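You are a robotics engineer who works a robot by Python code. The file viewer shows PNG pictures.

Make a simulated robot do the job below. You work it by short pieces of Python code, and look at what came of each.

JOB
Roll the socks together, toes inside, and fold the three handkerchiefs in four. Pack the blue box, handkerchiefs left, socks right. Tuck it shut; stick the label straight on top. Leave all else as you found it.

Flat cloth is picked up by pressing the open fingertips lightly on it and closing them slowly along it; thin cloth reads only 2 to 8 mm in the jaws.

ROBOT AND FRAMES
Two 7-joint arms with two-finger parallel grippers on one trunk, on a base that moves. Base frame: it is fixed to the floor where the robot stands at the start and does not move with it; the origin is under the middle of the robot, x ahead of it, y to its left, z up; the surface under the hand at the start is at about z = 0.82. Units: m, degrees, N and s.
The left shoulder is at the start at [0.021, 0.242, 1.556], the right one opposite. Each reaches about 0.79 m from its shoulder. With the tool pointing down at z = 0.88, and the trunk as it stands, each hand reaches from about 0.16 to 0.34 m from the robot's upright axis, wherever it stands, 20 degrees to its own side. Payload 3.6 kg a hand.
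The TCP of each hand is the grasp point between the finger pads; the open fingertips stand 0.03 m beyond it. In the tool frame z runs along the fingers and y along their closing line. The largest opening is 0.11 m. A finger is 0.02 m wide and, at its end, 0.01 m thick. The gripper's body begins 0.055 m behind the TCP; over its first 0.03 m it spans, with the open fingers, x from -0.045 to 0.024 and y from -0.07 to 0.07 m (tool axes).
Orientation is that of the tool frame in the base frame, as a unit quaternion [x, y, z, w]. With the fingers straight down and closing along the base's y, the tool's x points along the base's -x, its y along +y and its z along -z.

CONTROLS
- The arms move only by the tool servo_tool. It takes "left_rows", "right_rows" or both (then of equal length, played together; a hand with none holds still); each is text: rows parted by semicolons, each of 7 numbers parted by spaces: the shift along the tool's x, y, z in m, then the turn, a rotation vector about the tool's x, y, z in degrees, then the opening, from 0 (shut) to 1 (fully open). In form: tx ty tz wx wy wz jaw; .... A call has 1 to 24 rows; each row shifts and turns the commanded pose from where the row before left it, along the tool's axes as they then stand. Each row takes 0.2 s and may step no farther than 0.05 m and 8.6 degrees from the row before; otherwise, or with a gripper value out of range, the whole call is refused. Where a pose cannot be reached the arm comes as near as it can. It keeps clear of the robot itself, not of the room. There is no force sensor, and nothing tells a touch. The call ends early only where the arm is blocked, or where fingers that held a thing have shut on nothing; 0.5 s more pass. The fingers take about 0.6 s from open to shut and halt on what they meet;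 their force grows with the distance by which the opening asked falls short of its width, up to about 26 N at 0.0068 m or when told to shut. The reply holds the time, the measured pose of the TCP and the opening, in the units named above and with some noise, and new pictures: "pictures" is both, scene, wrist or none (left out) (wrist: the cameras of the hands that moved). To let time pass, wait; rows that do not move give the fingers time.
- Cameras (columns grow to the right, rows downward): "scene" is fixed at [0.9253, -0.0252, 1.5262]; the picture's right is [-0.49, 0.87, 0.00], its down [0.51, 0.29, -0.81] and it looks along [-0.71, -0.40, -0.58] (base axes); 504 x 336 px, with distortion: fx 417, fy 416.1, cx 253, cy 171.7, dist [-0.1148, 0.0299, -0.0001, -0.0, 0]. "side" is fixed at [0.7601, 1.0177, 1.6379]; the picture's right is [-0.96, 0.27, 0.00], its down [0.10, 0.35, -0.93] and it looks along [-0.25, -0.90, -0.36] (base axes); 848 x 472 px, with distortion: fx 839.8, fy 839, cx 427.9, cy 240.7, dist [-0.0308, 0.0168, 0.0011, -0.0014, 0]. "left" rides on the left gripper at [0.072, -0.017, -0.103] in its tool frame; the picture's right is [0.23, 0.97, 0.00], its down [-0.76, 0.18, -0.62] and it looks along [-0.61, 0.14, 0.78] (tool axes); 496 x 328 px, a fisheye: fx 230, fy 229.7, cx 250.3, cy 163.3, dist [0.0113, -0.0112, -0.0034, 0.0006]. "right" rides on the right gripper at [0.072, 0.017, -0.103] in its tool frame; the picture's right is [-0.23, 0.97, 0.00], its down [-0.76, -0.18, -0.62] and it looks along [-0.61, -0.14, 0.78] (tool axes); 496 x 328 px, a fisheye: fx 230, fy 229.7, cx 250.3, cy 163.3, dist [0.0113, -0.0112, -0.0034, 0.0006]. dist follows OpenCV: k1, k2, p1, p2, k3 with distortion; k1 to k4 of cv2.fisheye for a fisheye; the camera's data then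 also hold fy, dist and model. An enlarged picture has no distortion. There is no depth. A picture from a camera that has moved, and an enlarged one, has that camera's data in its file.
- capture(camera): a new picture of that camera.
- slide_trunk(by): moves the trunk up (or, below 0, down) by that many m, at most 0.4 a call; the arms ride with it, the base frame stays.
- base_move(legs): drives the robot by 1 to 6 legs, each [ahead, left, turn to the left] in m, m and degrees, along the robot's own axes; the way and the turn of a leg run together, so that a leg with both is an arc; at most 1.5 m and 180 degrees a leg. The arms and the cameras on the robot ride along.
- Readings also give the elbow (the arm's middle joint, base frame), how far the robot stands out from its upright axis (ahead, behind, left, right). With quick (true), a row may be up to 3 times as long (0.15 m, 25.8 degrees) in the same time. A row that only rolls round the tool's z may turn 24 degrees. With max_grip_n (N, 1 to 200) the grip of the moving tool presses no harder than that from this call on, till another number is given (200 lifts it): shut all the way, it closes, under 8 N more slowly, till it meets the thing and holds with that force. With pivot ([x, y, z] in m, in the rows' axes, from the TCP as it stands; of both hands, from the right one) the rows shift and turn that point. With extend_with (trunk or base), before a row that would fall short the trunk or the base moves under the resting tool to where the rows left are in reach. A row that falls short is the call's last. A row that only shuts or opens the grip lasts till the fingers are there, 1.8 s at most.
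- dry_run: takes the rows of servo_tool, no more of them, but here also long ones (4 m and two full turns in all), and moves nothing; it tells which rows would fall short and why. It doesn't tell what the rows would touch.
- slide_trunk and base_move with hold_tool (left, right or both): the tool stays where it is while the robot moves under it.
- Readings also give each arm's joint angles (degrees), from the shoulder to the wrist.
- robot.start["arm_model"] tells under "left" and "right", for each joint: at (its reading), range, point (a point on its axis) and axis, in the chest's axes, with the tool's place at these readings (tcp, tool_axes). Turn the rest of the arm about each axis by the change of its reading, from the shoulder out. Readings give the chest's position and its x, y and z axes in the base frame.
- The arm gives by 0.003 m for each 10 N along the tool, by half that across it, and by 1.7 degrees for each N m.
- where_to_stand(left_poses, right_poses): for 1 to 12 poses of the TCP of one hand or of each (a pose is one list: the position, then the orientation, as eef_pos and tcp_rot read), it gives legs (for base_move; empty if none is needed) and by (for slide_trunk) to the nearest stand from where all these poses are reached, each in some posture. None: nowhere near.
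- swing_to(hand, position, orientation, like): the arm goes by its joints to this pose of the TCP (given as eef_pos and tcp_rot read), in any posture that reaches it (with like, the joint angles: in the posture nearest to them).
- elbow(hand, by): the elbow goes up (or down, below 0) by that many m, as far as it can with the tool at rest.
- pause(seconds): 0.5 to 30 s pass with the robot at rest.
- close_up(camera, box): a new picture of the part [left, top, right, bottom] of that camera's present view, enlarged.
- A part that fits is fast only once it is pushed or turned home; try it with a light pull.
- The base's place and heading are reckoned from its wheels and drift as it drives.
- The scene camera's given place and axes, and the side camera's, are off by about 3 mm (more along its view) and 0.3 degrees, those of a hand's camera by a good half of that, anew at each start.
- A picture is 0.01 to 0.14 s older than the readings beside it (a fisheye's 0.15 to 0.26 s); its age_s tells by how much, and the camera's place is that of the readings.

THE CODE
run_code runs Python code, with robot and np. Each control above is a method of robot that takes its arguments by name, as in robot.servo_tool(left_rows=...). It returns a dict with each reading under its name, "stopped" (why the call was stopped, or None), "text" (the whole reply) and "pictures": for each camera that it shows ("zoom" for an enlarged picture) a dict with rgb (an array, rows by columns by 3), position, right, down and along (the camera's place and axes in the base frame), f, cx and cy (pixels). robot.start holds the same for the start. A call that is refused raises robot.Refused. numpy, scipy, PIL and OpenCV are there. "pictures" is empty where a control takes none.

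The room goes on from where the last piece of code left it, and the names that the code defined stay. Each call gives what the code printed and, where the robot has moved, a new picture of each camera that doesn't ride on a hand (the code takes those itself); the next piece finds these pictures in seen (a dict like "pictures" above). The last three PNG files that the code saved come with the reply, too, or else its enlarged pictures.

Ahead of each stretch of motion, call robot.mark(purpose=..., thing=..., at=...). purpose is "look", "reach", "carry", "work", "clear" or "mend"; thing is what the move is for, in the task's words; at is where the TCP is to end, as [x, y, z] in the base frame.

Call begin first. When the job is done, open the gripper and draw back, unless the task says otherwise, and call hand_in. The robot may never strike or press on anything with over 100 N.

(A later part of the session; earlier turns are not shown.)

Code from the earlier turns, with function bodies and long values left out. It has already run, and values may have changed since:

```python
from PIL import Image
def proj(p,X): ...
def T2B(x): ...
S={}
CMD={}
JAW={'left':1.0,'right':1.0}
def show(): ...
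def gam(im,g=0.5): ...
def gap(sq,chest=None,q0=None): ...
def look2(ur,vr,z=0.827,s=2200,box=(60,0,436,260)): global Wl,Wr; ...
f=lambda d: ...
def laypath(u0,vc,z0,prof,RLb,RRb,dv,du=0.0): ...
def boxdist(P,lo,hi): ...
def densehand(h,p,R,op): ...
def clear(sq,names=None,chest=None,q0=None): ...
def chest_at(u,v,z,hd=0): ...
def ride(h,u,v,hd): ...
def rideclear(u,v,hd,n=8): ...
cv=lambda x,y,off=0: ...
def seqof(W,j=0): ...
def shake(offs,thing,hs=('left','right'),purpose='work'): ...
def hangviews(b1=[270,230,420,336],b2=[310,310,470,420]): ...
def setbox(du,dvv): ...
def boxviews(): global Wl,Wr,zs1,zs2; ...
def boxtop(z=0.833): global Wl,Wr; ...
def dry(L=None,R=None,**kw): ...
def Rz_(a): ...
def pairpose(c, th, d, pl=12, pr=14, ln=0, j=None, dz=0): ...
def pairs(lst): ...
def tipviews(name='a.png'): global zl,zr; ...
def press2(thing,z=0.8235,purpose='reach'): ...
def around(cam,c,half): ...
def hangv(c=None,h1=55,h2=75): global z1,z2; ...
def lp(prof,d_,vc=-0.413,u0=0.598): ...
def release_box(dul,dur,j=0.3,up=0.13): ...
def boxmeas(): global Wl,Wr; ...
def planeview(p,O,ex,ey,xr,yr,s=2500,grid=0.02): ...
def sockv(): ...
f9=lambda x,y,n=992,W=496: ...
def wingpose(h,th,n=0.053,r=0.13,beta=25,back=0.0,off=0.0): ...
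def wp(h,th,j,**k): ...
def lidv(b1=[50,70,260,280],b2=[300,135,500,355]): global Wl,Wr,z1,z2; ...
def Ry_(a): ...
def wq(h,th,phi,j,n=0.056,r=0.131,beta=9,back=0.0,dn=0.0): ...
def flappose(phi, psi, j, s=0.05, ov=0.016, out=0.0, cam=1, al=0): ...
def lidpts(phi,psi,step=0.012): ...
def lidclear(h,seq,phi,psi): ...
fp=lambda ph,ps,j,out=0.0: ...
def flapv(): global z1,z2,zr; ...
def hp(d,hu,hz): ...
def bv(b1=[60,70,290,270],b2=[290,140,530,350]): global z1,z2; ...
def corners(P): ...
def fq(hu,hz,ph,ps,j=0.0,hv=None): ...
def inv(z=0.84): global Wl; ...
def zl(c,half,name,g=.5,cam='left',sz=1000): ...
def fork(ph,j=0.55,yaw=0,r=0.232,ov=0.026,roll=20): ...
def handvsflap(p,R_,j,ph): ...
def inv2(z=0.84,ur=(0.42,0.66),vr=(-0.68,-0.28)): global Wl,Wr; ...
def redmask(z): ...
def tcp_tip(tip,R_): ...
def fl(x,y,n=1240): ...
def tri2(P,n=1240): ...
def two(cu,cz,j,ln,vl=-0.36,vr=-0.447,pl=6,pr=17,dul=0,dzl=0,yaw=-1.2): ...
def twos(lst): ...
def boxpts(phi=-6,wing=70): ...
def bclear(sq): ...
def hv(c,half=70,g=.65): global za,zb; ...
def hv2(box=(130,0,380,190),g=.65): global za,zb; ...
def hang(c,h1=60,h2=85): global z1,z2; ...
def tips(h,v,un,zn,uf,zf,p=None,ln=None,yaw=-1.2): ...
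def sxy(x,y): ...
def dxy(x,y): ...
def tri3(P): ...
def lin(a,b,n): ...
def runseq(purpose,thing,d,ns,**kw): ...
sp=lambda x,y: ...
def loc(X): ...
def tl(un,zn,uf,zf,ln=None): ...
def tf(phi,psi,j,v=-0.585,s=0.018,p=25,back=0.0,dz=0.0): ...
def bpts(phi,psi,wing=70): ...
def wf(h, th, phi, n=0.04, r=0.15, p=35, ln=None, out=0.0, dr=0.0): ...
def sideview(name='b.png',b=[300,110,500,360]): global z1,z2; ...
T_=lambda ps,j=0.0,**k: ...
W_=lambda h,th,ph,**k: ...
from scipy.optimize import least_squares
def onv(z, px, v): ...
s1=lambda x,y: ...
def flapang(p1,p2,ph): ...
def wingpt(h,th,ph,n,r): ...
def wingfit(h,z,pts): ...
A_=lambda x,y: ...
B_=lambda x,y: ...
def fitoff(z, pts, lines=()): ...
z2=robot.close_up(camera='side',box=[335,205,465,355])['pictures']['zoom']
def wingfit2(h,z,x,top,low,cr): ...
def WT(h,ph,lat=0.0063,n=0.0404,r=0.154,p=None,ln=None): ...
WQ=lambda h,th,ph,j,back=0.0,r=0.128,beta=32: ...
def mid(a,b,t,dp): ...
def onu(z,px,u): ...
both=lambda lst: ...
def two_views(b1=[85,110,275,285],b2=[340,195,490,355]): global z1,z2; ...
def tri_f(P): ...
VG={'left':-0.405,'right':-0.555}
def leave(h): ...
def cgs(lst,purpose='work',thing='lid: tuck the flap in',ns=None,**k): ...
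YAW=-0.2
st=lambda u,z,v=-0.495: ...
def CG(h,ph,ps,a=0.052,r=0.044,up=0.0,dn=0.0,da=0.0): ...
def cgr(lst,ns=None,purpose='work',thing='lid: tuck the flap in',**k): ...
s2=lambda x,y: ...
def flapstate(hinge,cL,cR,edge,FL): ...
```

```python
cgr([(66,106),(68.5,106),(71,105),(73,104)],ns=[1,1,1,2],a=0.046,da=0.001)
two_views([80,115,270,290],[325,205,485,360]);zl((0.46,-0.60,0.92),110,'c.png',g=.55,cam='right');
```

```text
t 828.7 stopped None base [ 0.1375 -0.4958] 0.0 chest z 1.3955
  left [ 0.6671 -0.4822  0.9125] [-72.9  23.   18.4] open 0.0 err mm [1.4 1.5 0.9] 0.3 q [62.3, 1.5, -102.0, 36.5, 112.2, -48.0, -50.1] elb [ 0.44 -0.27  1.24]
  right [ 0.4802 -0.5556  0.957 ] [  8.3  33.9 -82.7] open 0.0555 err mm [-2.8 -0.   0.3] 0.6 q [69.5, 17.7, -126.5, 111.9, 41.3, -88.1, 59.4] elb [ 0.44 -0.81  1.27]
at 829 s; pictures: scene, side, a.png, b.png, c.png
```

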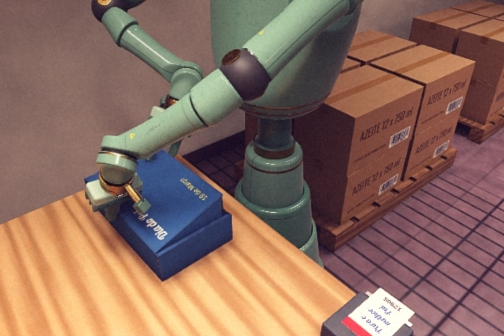

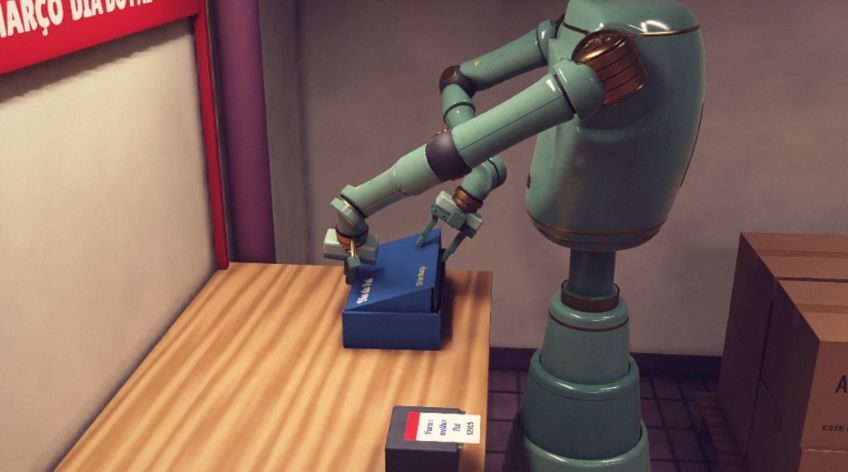

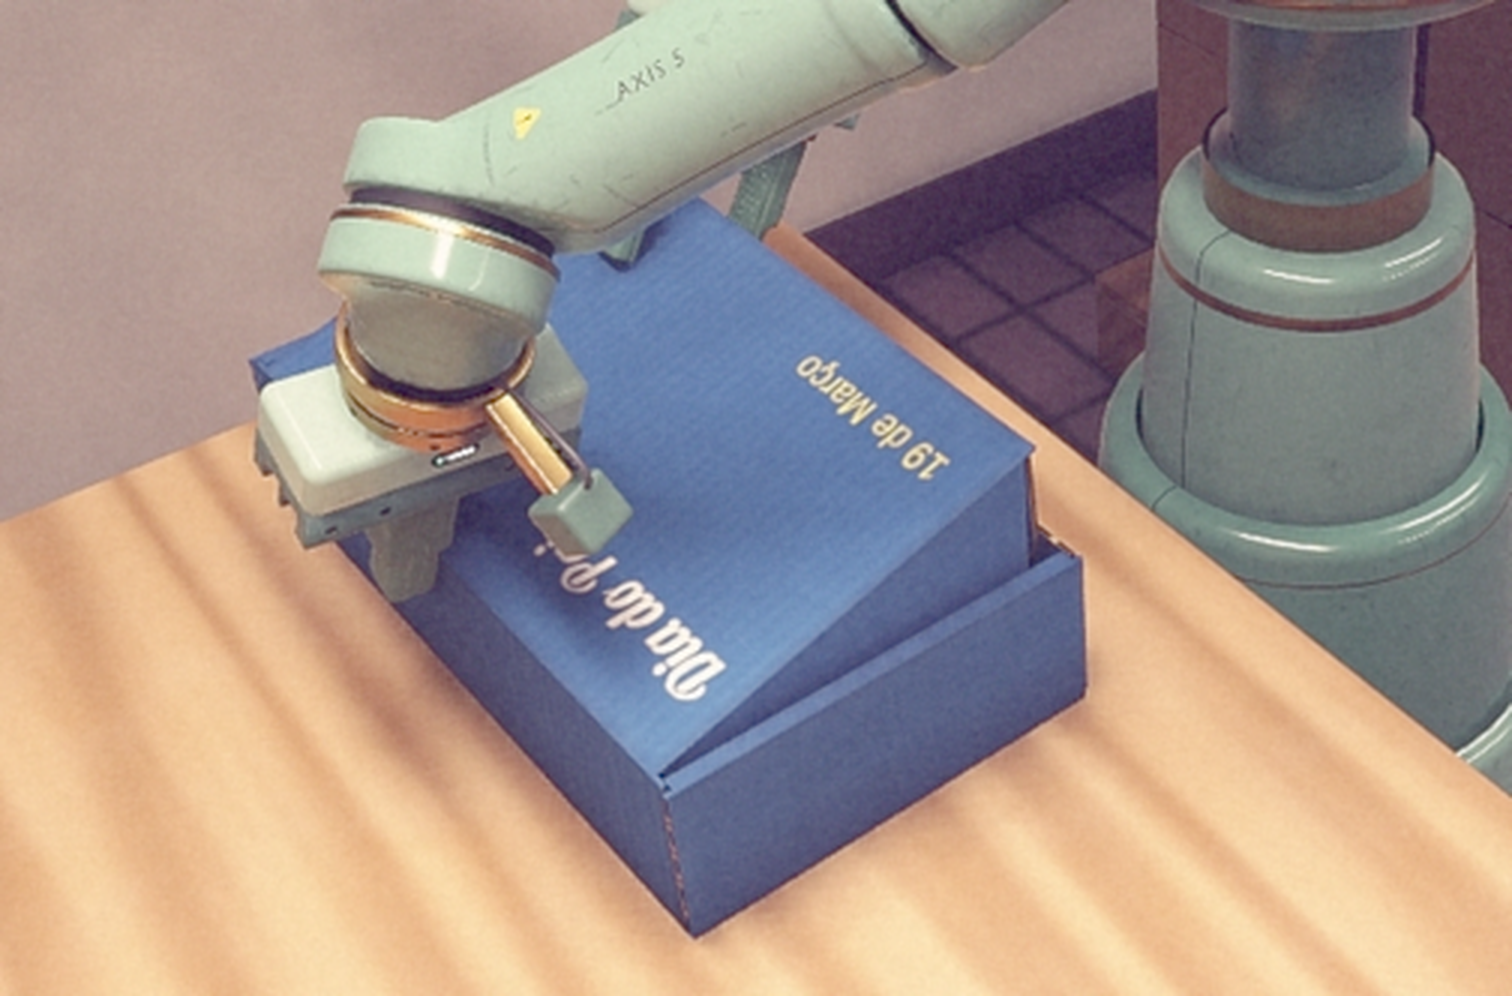

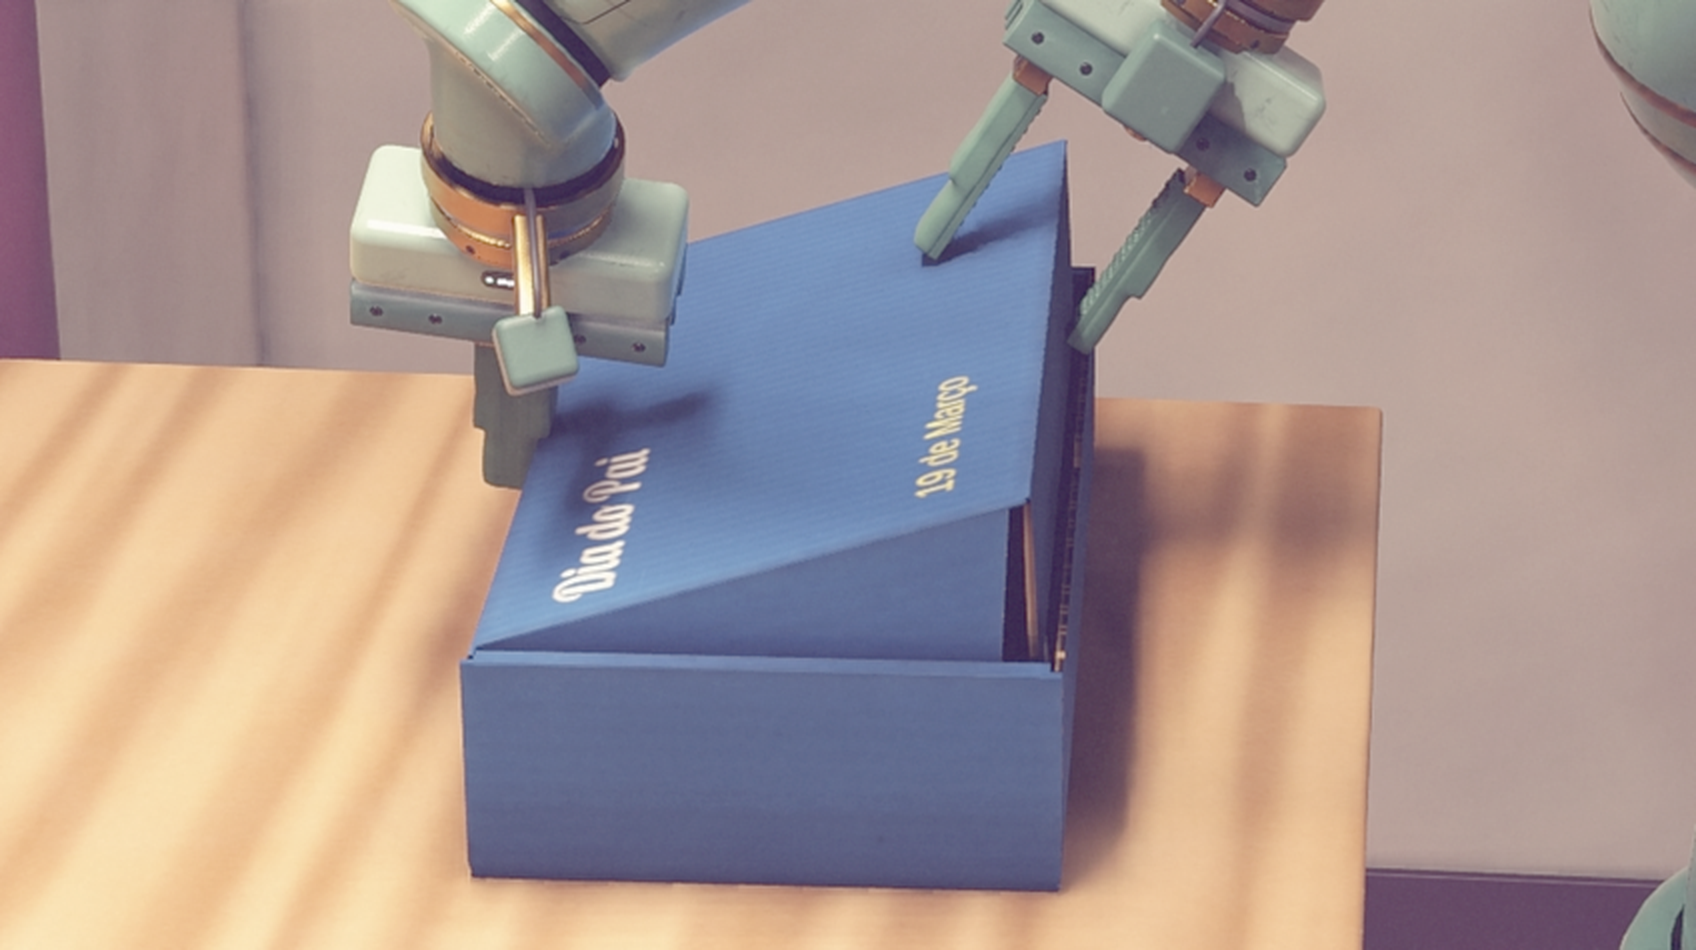

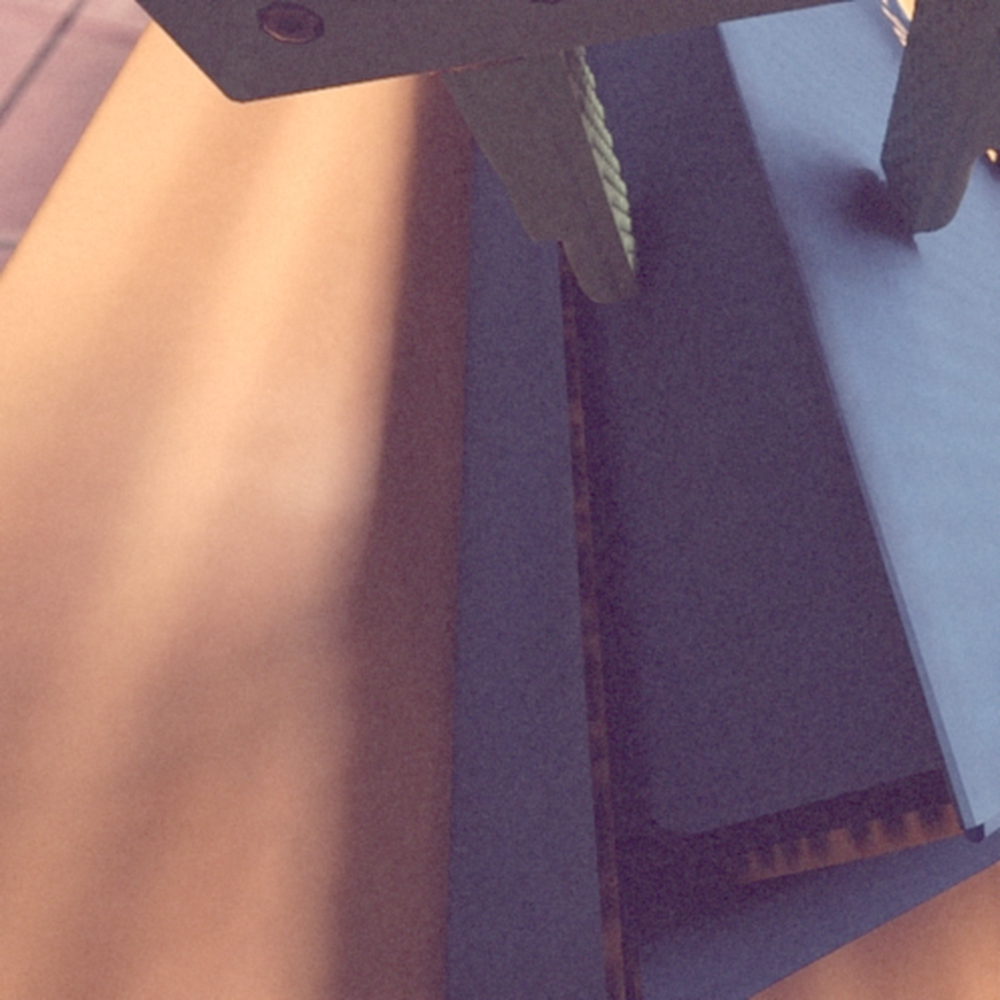

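```python
p,R_=CMD['right'];j=JAW['right'];print((p+R_@[0.01,j*0.055,0.03]).round(4),(p+R_@[0.01,-j*0.055,0.03]).round(4))
def AB(ph,bu,bz,da=0.0,a=0.046):
    f=np.radians(ph);A=np.array([0.656,0.9045])+(0.1875-a)*np.array([-np.sin(f),np.cos(f)])+da*np.array([np.cos(f),np.sin(f)])
    return tips('right',VG['right'],bu,bz,A[0],A[1],p=5,yaw=YAW)
wr=[AB(73.5,0.466,0.916),AB(74,0.453,0.920),AB(77,0.443,0.917),AB(83,0.440,0.906),AB(89.5,0.440,0.895)]
runseq('work','lid: press it shut',dict(right=wr),[2,2,2,2,3])
two_views([80,115,270,290],[325,205,485,360]);zl((0.46,-0.60,0.90),110,'c.png',g=.55,cam='right');
```

```text
[ 0.4768 -0.5629  0.9155] [ 0.5234 -0.563   0.947 ]
t 831.2 stopped None base [ 0.1375 -0.4958] 0.0 chest z 1.3945
  left [ 0.6651 -0.4839  0.9118] [-73.6  23.1  17.8] open 0.0 err mm [-0.5 -0.2  0.2] 0.2 q [62.4, 1.7, -102.2, 37.2, 112.1, -48.1, -49.7] elb [ 0.44 -0.27  1.24]
  right [ 0.4722 -0.5553  0.9316] [ 29.5   9.8 -60.9] open 0.075 err mm [-0.8  0.3  0.8] 0.4 q [74.4, 17.2, -125.2, 102.2, 66.6, -63.0, 32.3] elb [ 0.46 -0.81  1.29]
at 831 s; pictures: scene, side, a.png, b.png, c.png
```

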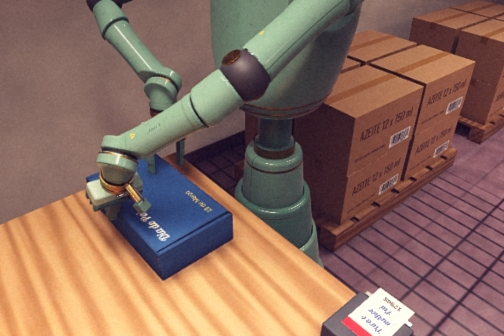

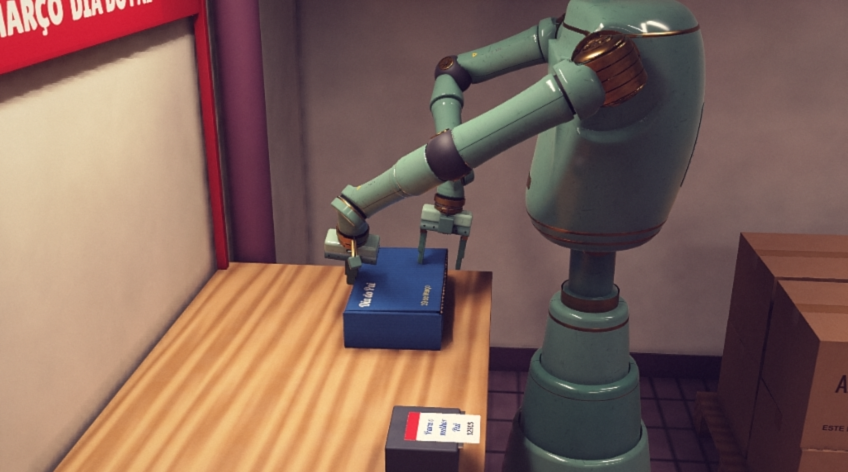

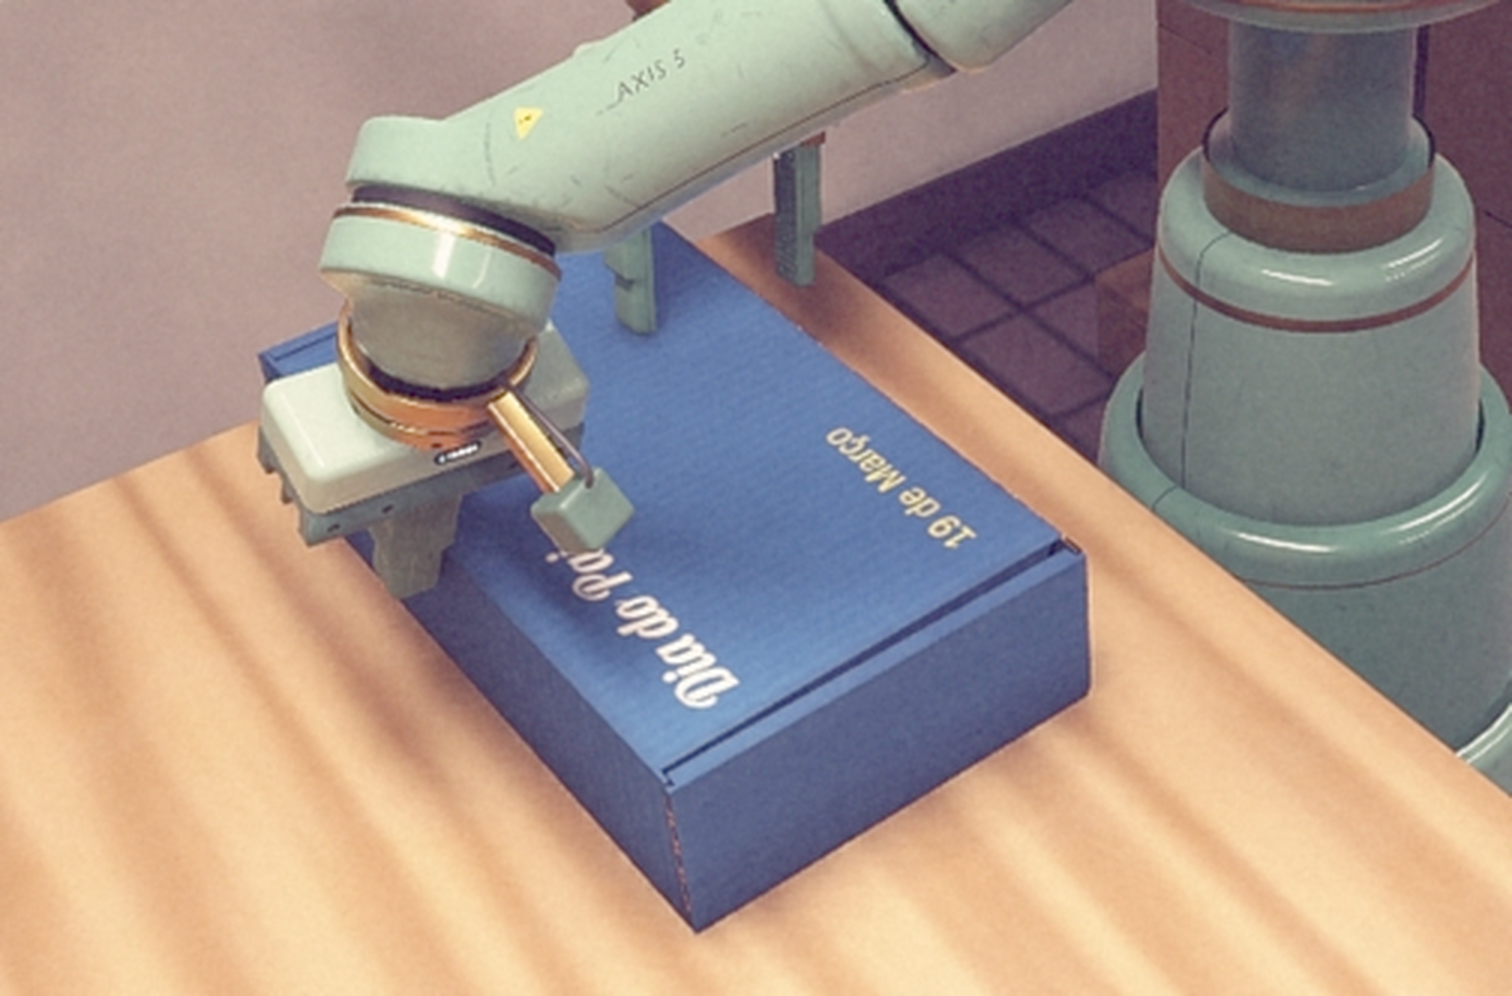

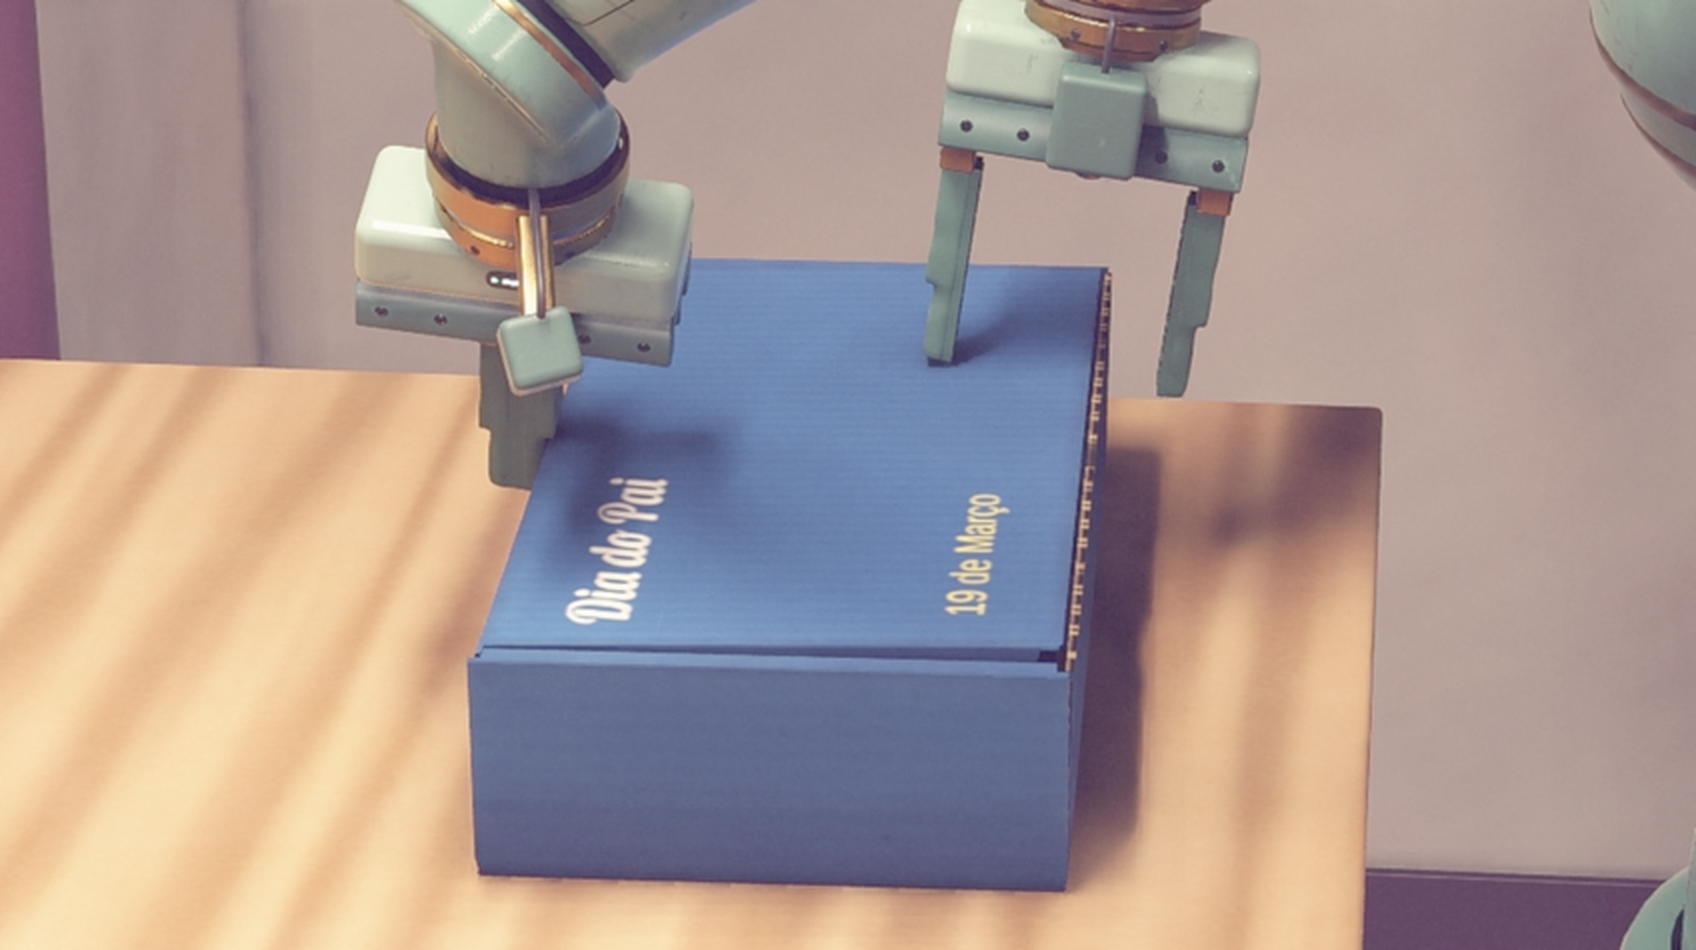

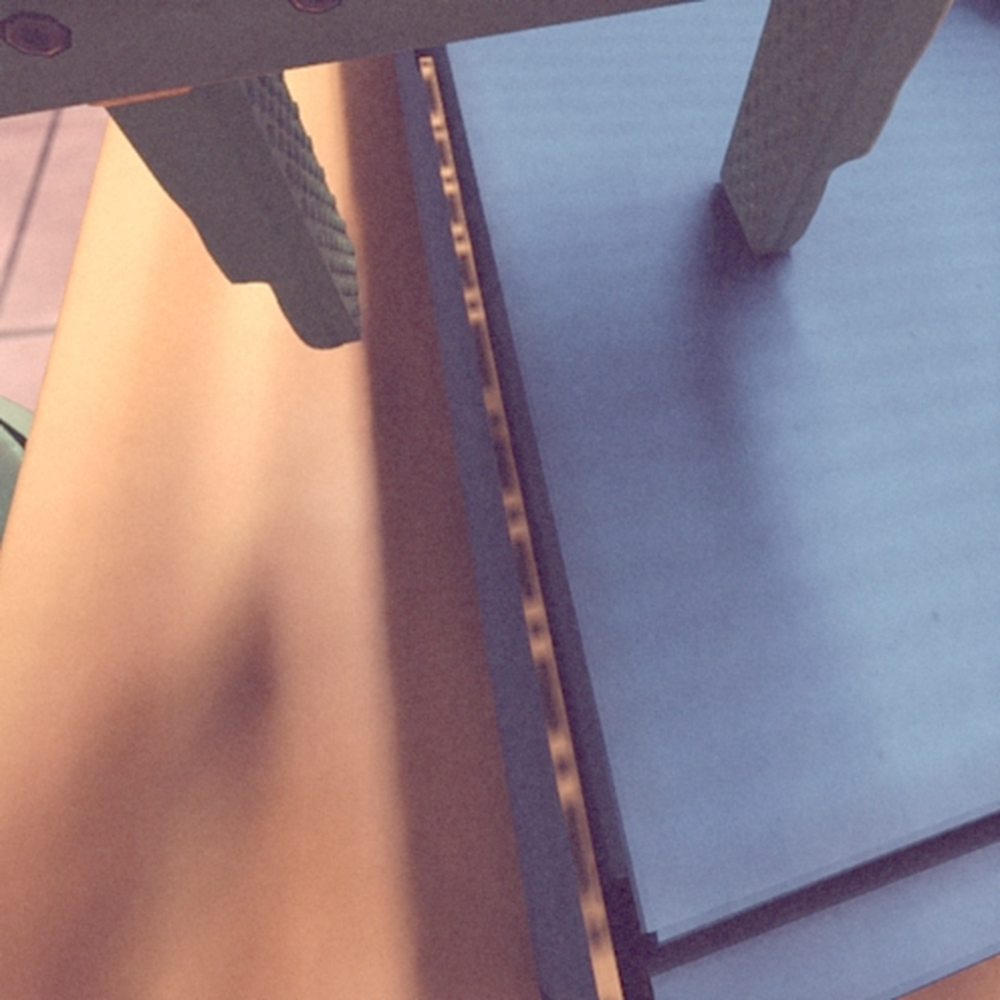

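```python
show()
```

```text
t 831.2 stopped None base [ 0.1375 -0.4958] 0.0 chest z 1.3945
  left [ 0.6651 -0.4839  0.9118] [-73.6  23.1  17.8] open 0.0 err mm [-0.5 -0.2  0.2] 0.2 q [62.4, 1.7, -102.2, 37.2, 112.1, -48.1, -49.7] elb [ 0.44 -0.27  1.24]
  right [ 0.4722 -0.5553  0.9316] [ 29.5   9.8 -60.9] open 0.075 err mm [-0.8  0.3  0.8] 0.4 q [74.4, 17.2, -125.2, 102.2, 66.6, -63.0, 32.3] elb [ 0.46 -0.81  1.29]
at 831 s; pictures: none, as the robot has not moved
```

```python
sideview('b.png')
hv2()
```

```text
at 831 s; pictures: b.png, a.png
```

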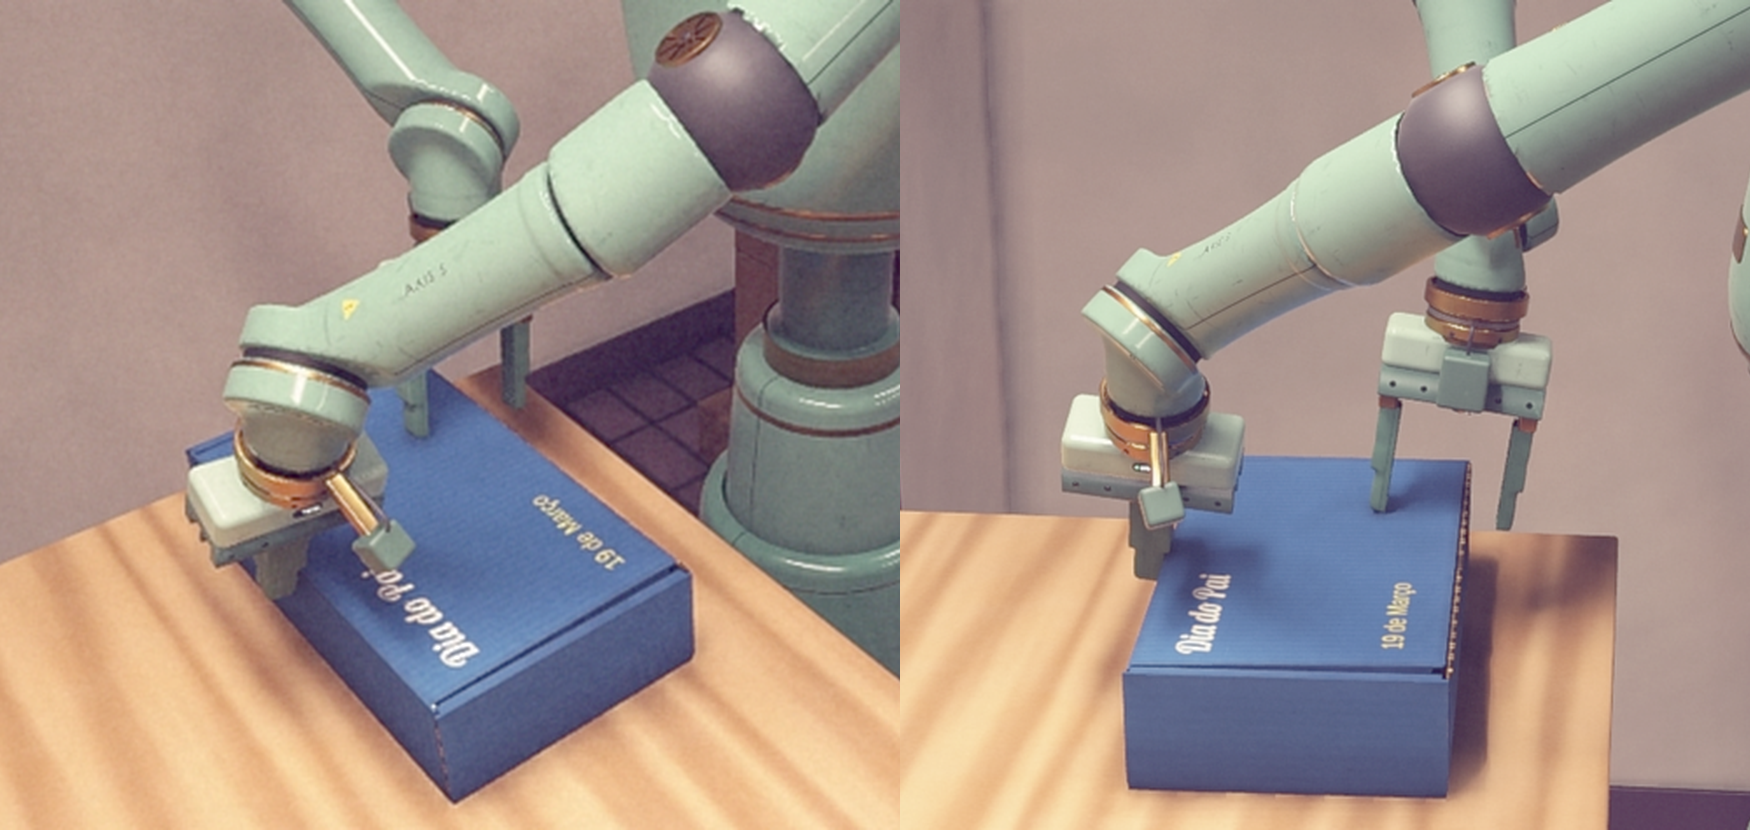

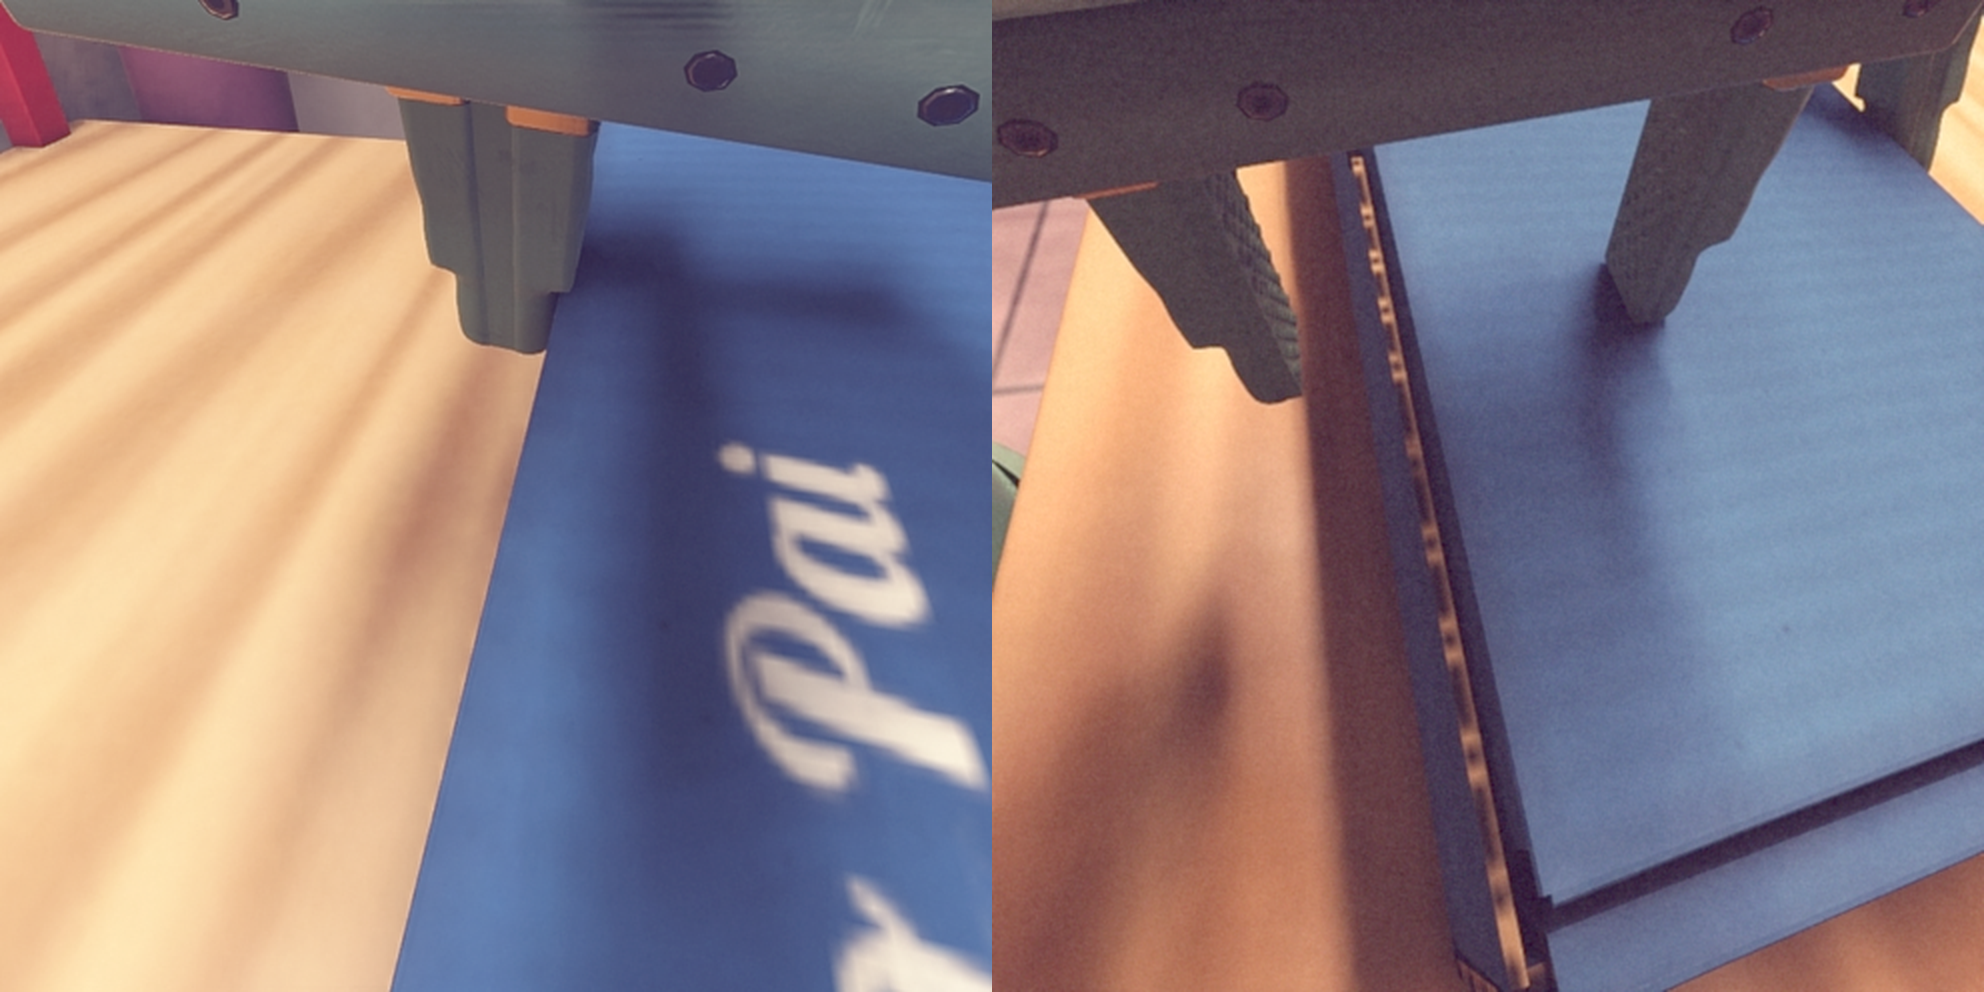

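```python
runseq('work','lid: press it home',dict(right=[AB(91.4,0.440,0.891)]),[3])
show()
sideview('b.png');hv2()
```

```text
t 832.1 stopped None base [ 0.1375 -0.4958] 0.0 chest z 1.3945
  left [ 0.665  -0.4839  0.9118] [-73.6  23.1  17.8] open 0.0 err mm [-0.6 -0.2  0.2] 0.2 q [62.4, 1.7, -102.1, 37.2, 112.1, -48.1, -49.7] elb [ 0.44 -0.27  1.24]
  right [ 0.4727 -0.5552  0.9278] [ 30.8   9.2 -59.4] open 0.0749 err mm [-0.6  0.4  1.3] 0.4 q [74.0, 16.9, -125.2, 101.2, 67.4, -62.3, 31.2] elb [ 0.46 -0.8   1.29]
t 832.1 stopped None base [ 0.1375 -0.4958] 0.0 chest z 1.3945
  left [ 0.665  -0.4839  0.9118] [-73.6  23.1  17.8] open 0.0 err mm [-0.6 -0.2  0.2] 0.2 q [62.4, 1.7, -102.1, 37.2, 112.1, -48.1, -49.7] elb [ 0.44 -0.27  1.24]
  right [ 0.4727 -0.5552  0.9278] [ 30.8   9.2 -59.4] open 0.0749 err mm [-0.6  0.4  1.3] 0.4 q [74.0, 16.9, -125.2, 101.2, 67.4, -62.3, 31.2] elb [ 0.46 -0.8   1.29]
at 832 s; pictures: scene, side, b.png, a.png
```

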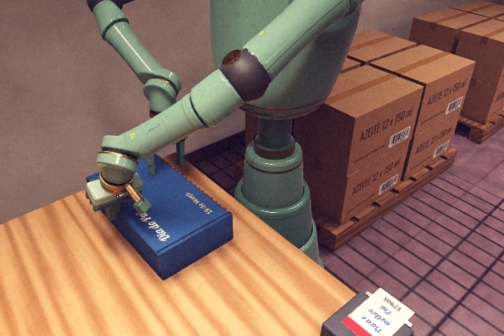

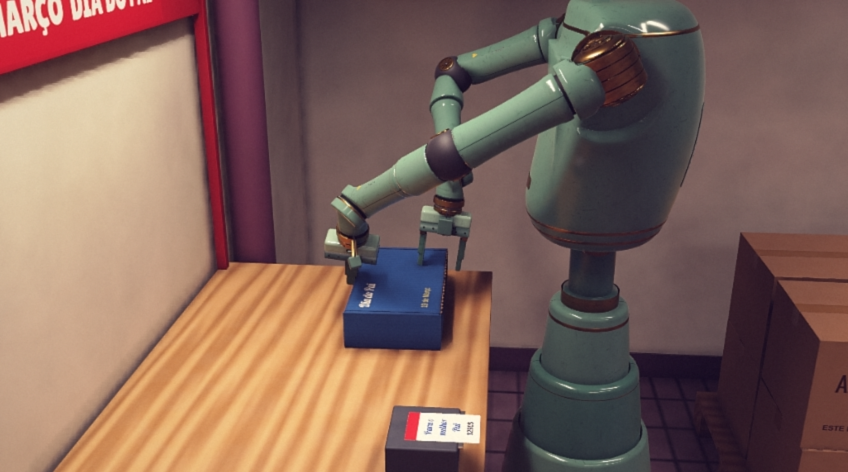

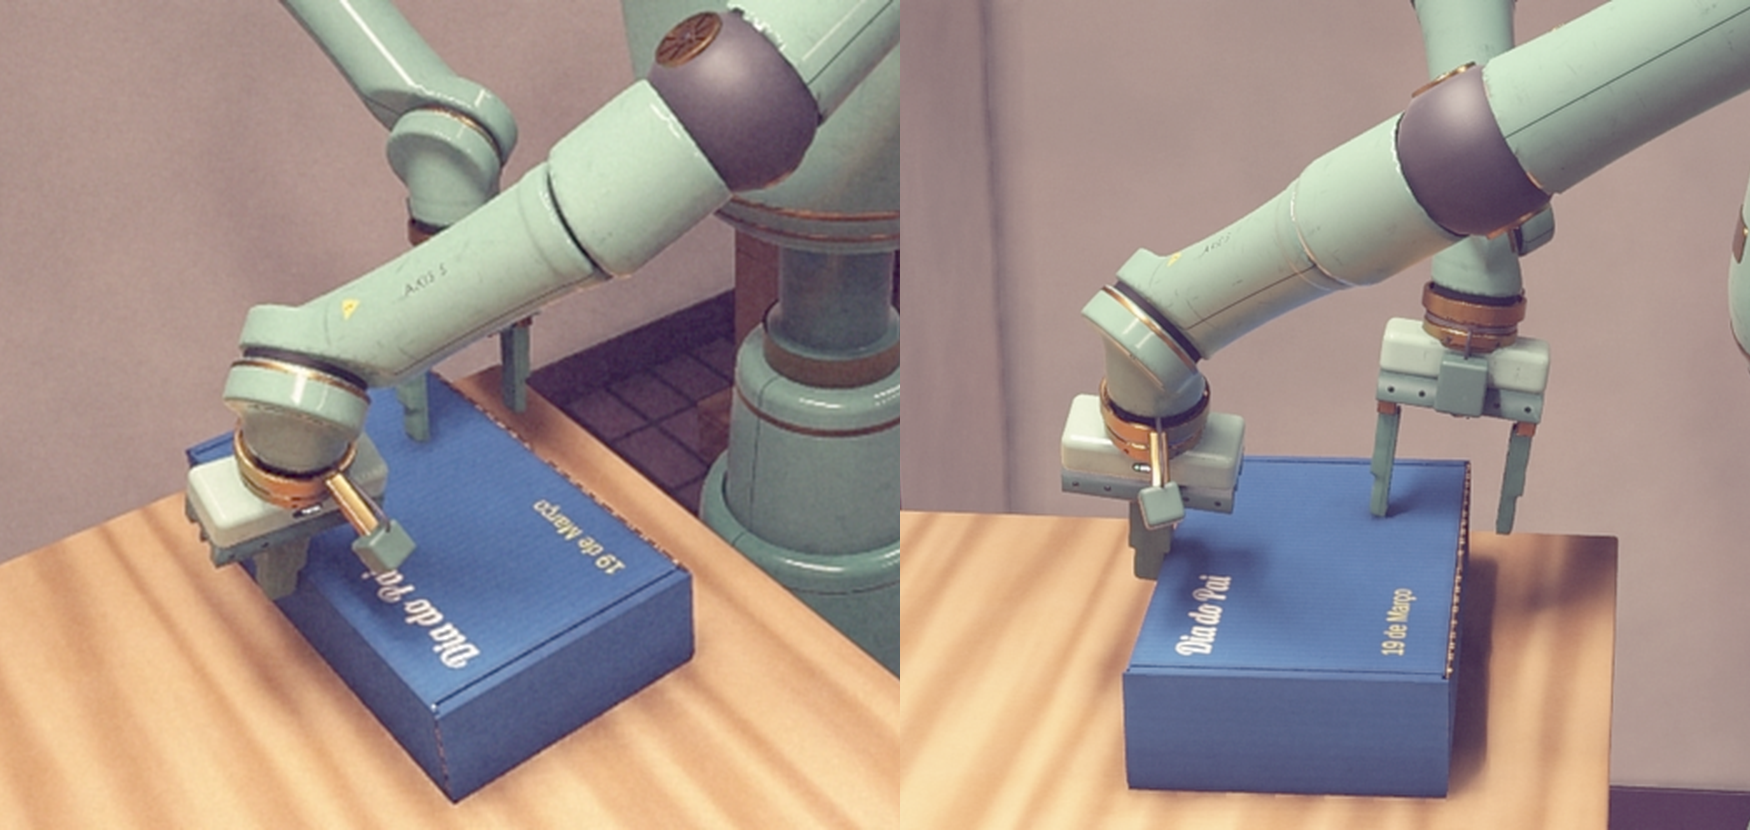

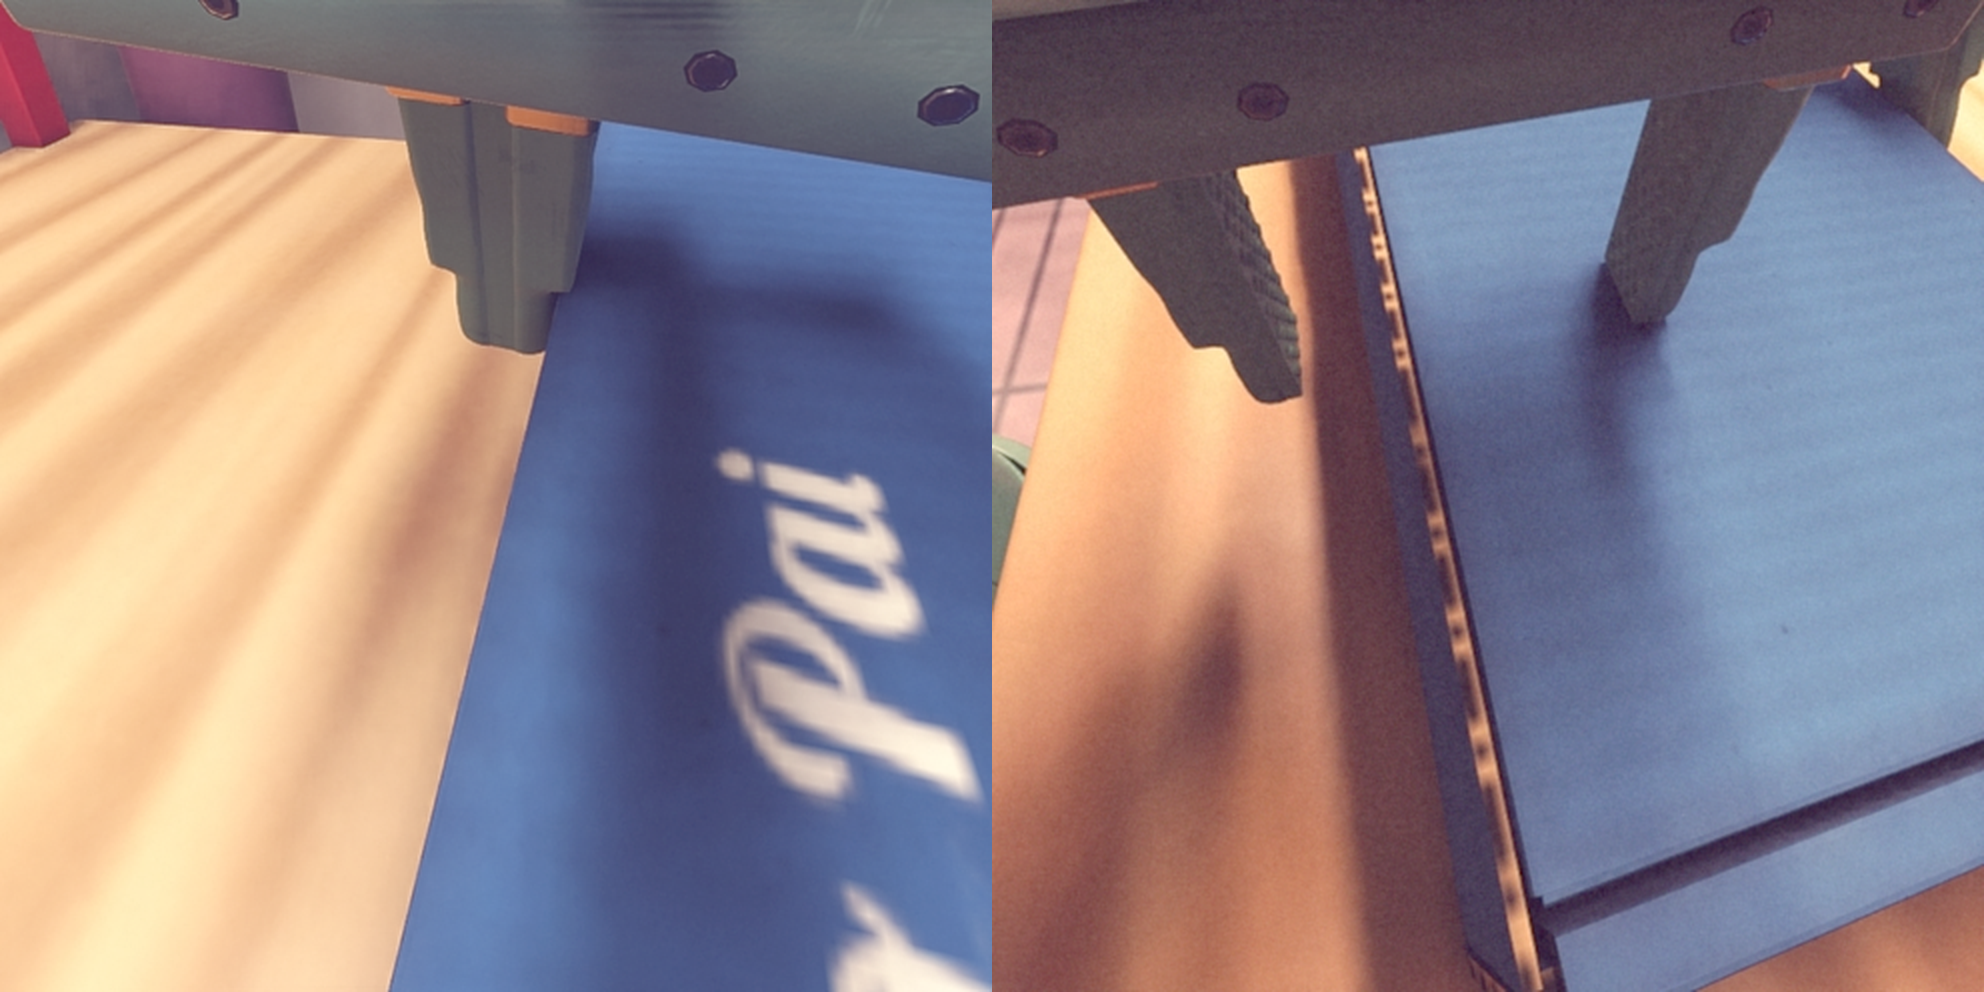

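```python
z=robot.close_up(camera='side',box=[400,290,470,360])['pictures']['zoom']
Image.fromarray(gam(z['rgb'],.5)).resize((1000,1000),Image.LANCZOS).save('a.png')
z=robot.close_up(camera='scene',box=[185,185,250,250])['pictures']['zoom']
Image.fromarray(gam(z['rgb'],.5)).resize((1000,1000),Image.LANCZOS).save('b.png')
z=zl((0.462,-0.635,0.90),30,'c.png',g=.6,cam='right')
print(S['text'][:1500])
```

```text
t: 832.1
left_eef_pos: [0.4594, -0.6822, 0.9118]
left_tcp_rot: [0.81, 0.552, -0.123, 0.158]
left_opening: 0.0
left_joint angles: [62.4, 1.7, -102.1, 37.2, 112.1, -48.1, -49.7]
left_elbow: [0.3209, -0.406, 1.237]
right_eef_pos: [0.2543, -0.6834, 0.9278]
right_tcp_rot: [-0.573, 0.816, -0.033, 0.073]
right_opening: 0.0749
right_joint angles: [74.0, 16.9, -125.2, 101.2, 67.4, -62.3, 31.2]
right_elbow: [0.153, -0.9111, 1.2869]
right joints allow a turn about the tool's z of: [190.0, -210.0]
trunk travel left (down, up): [-0.508, 0.255]
robot x, y, heading: [-0.0404, -0.5129, -20.0]
stands out: [0.57, 0.27, 0.3, 0.38]
chest position: [-0.0283, -0.515, 1.3945]
chest axes: [[0.9386, -0.3441, -0.0254], [0.3442, 0.9389, 0.0], [0.0238, -0.0088, 0.9997]]
at 832 s; pictures: a.png, b.png, c.png
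```

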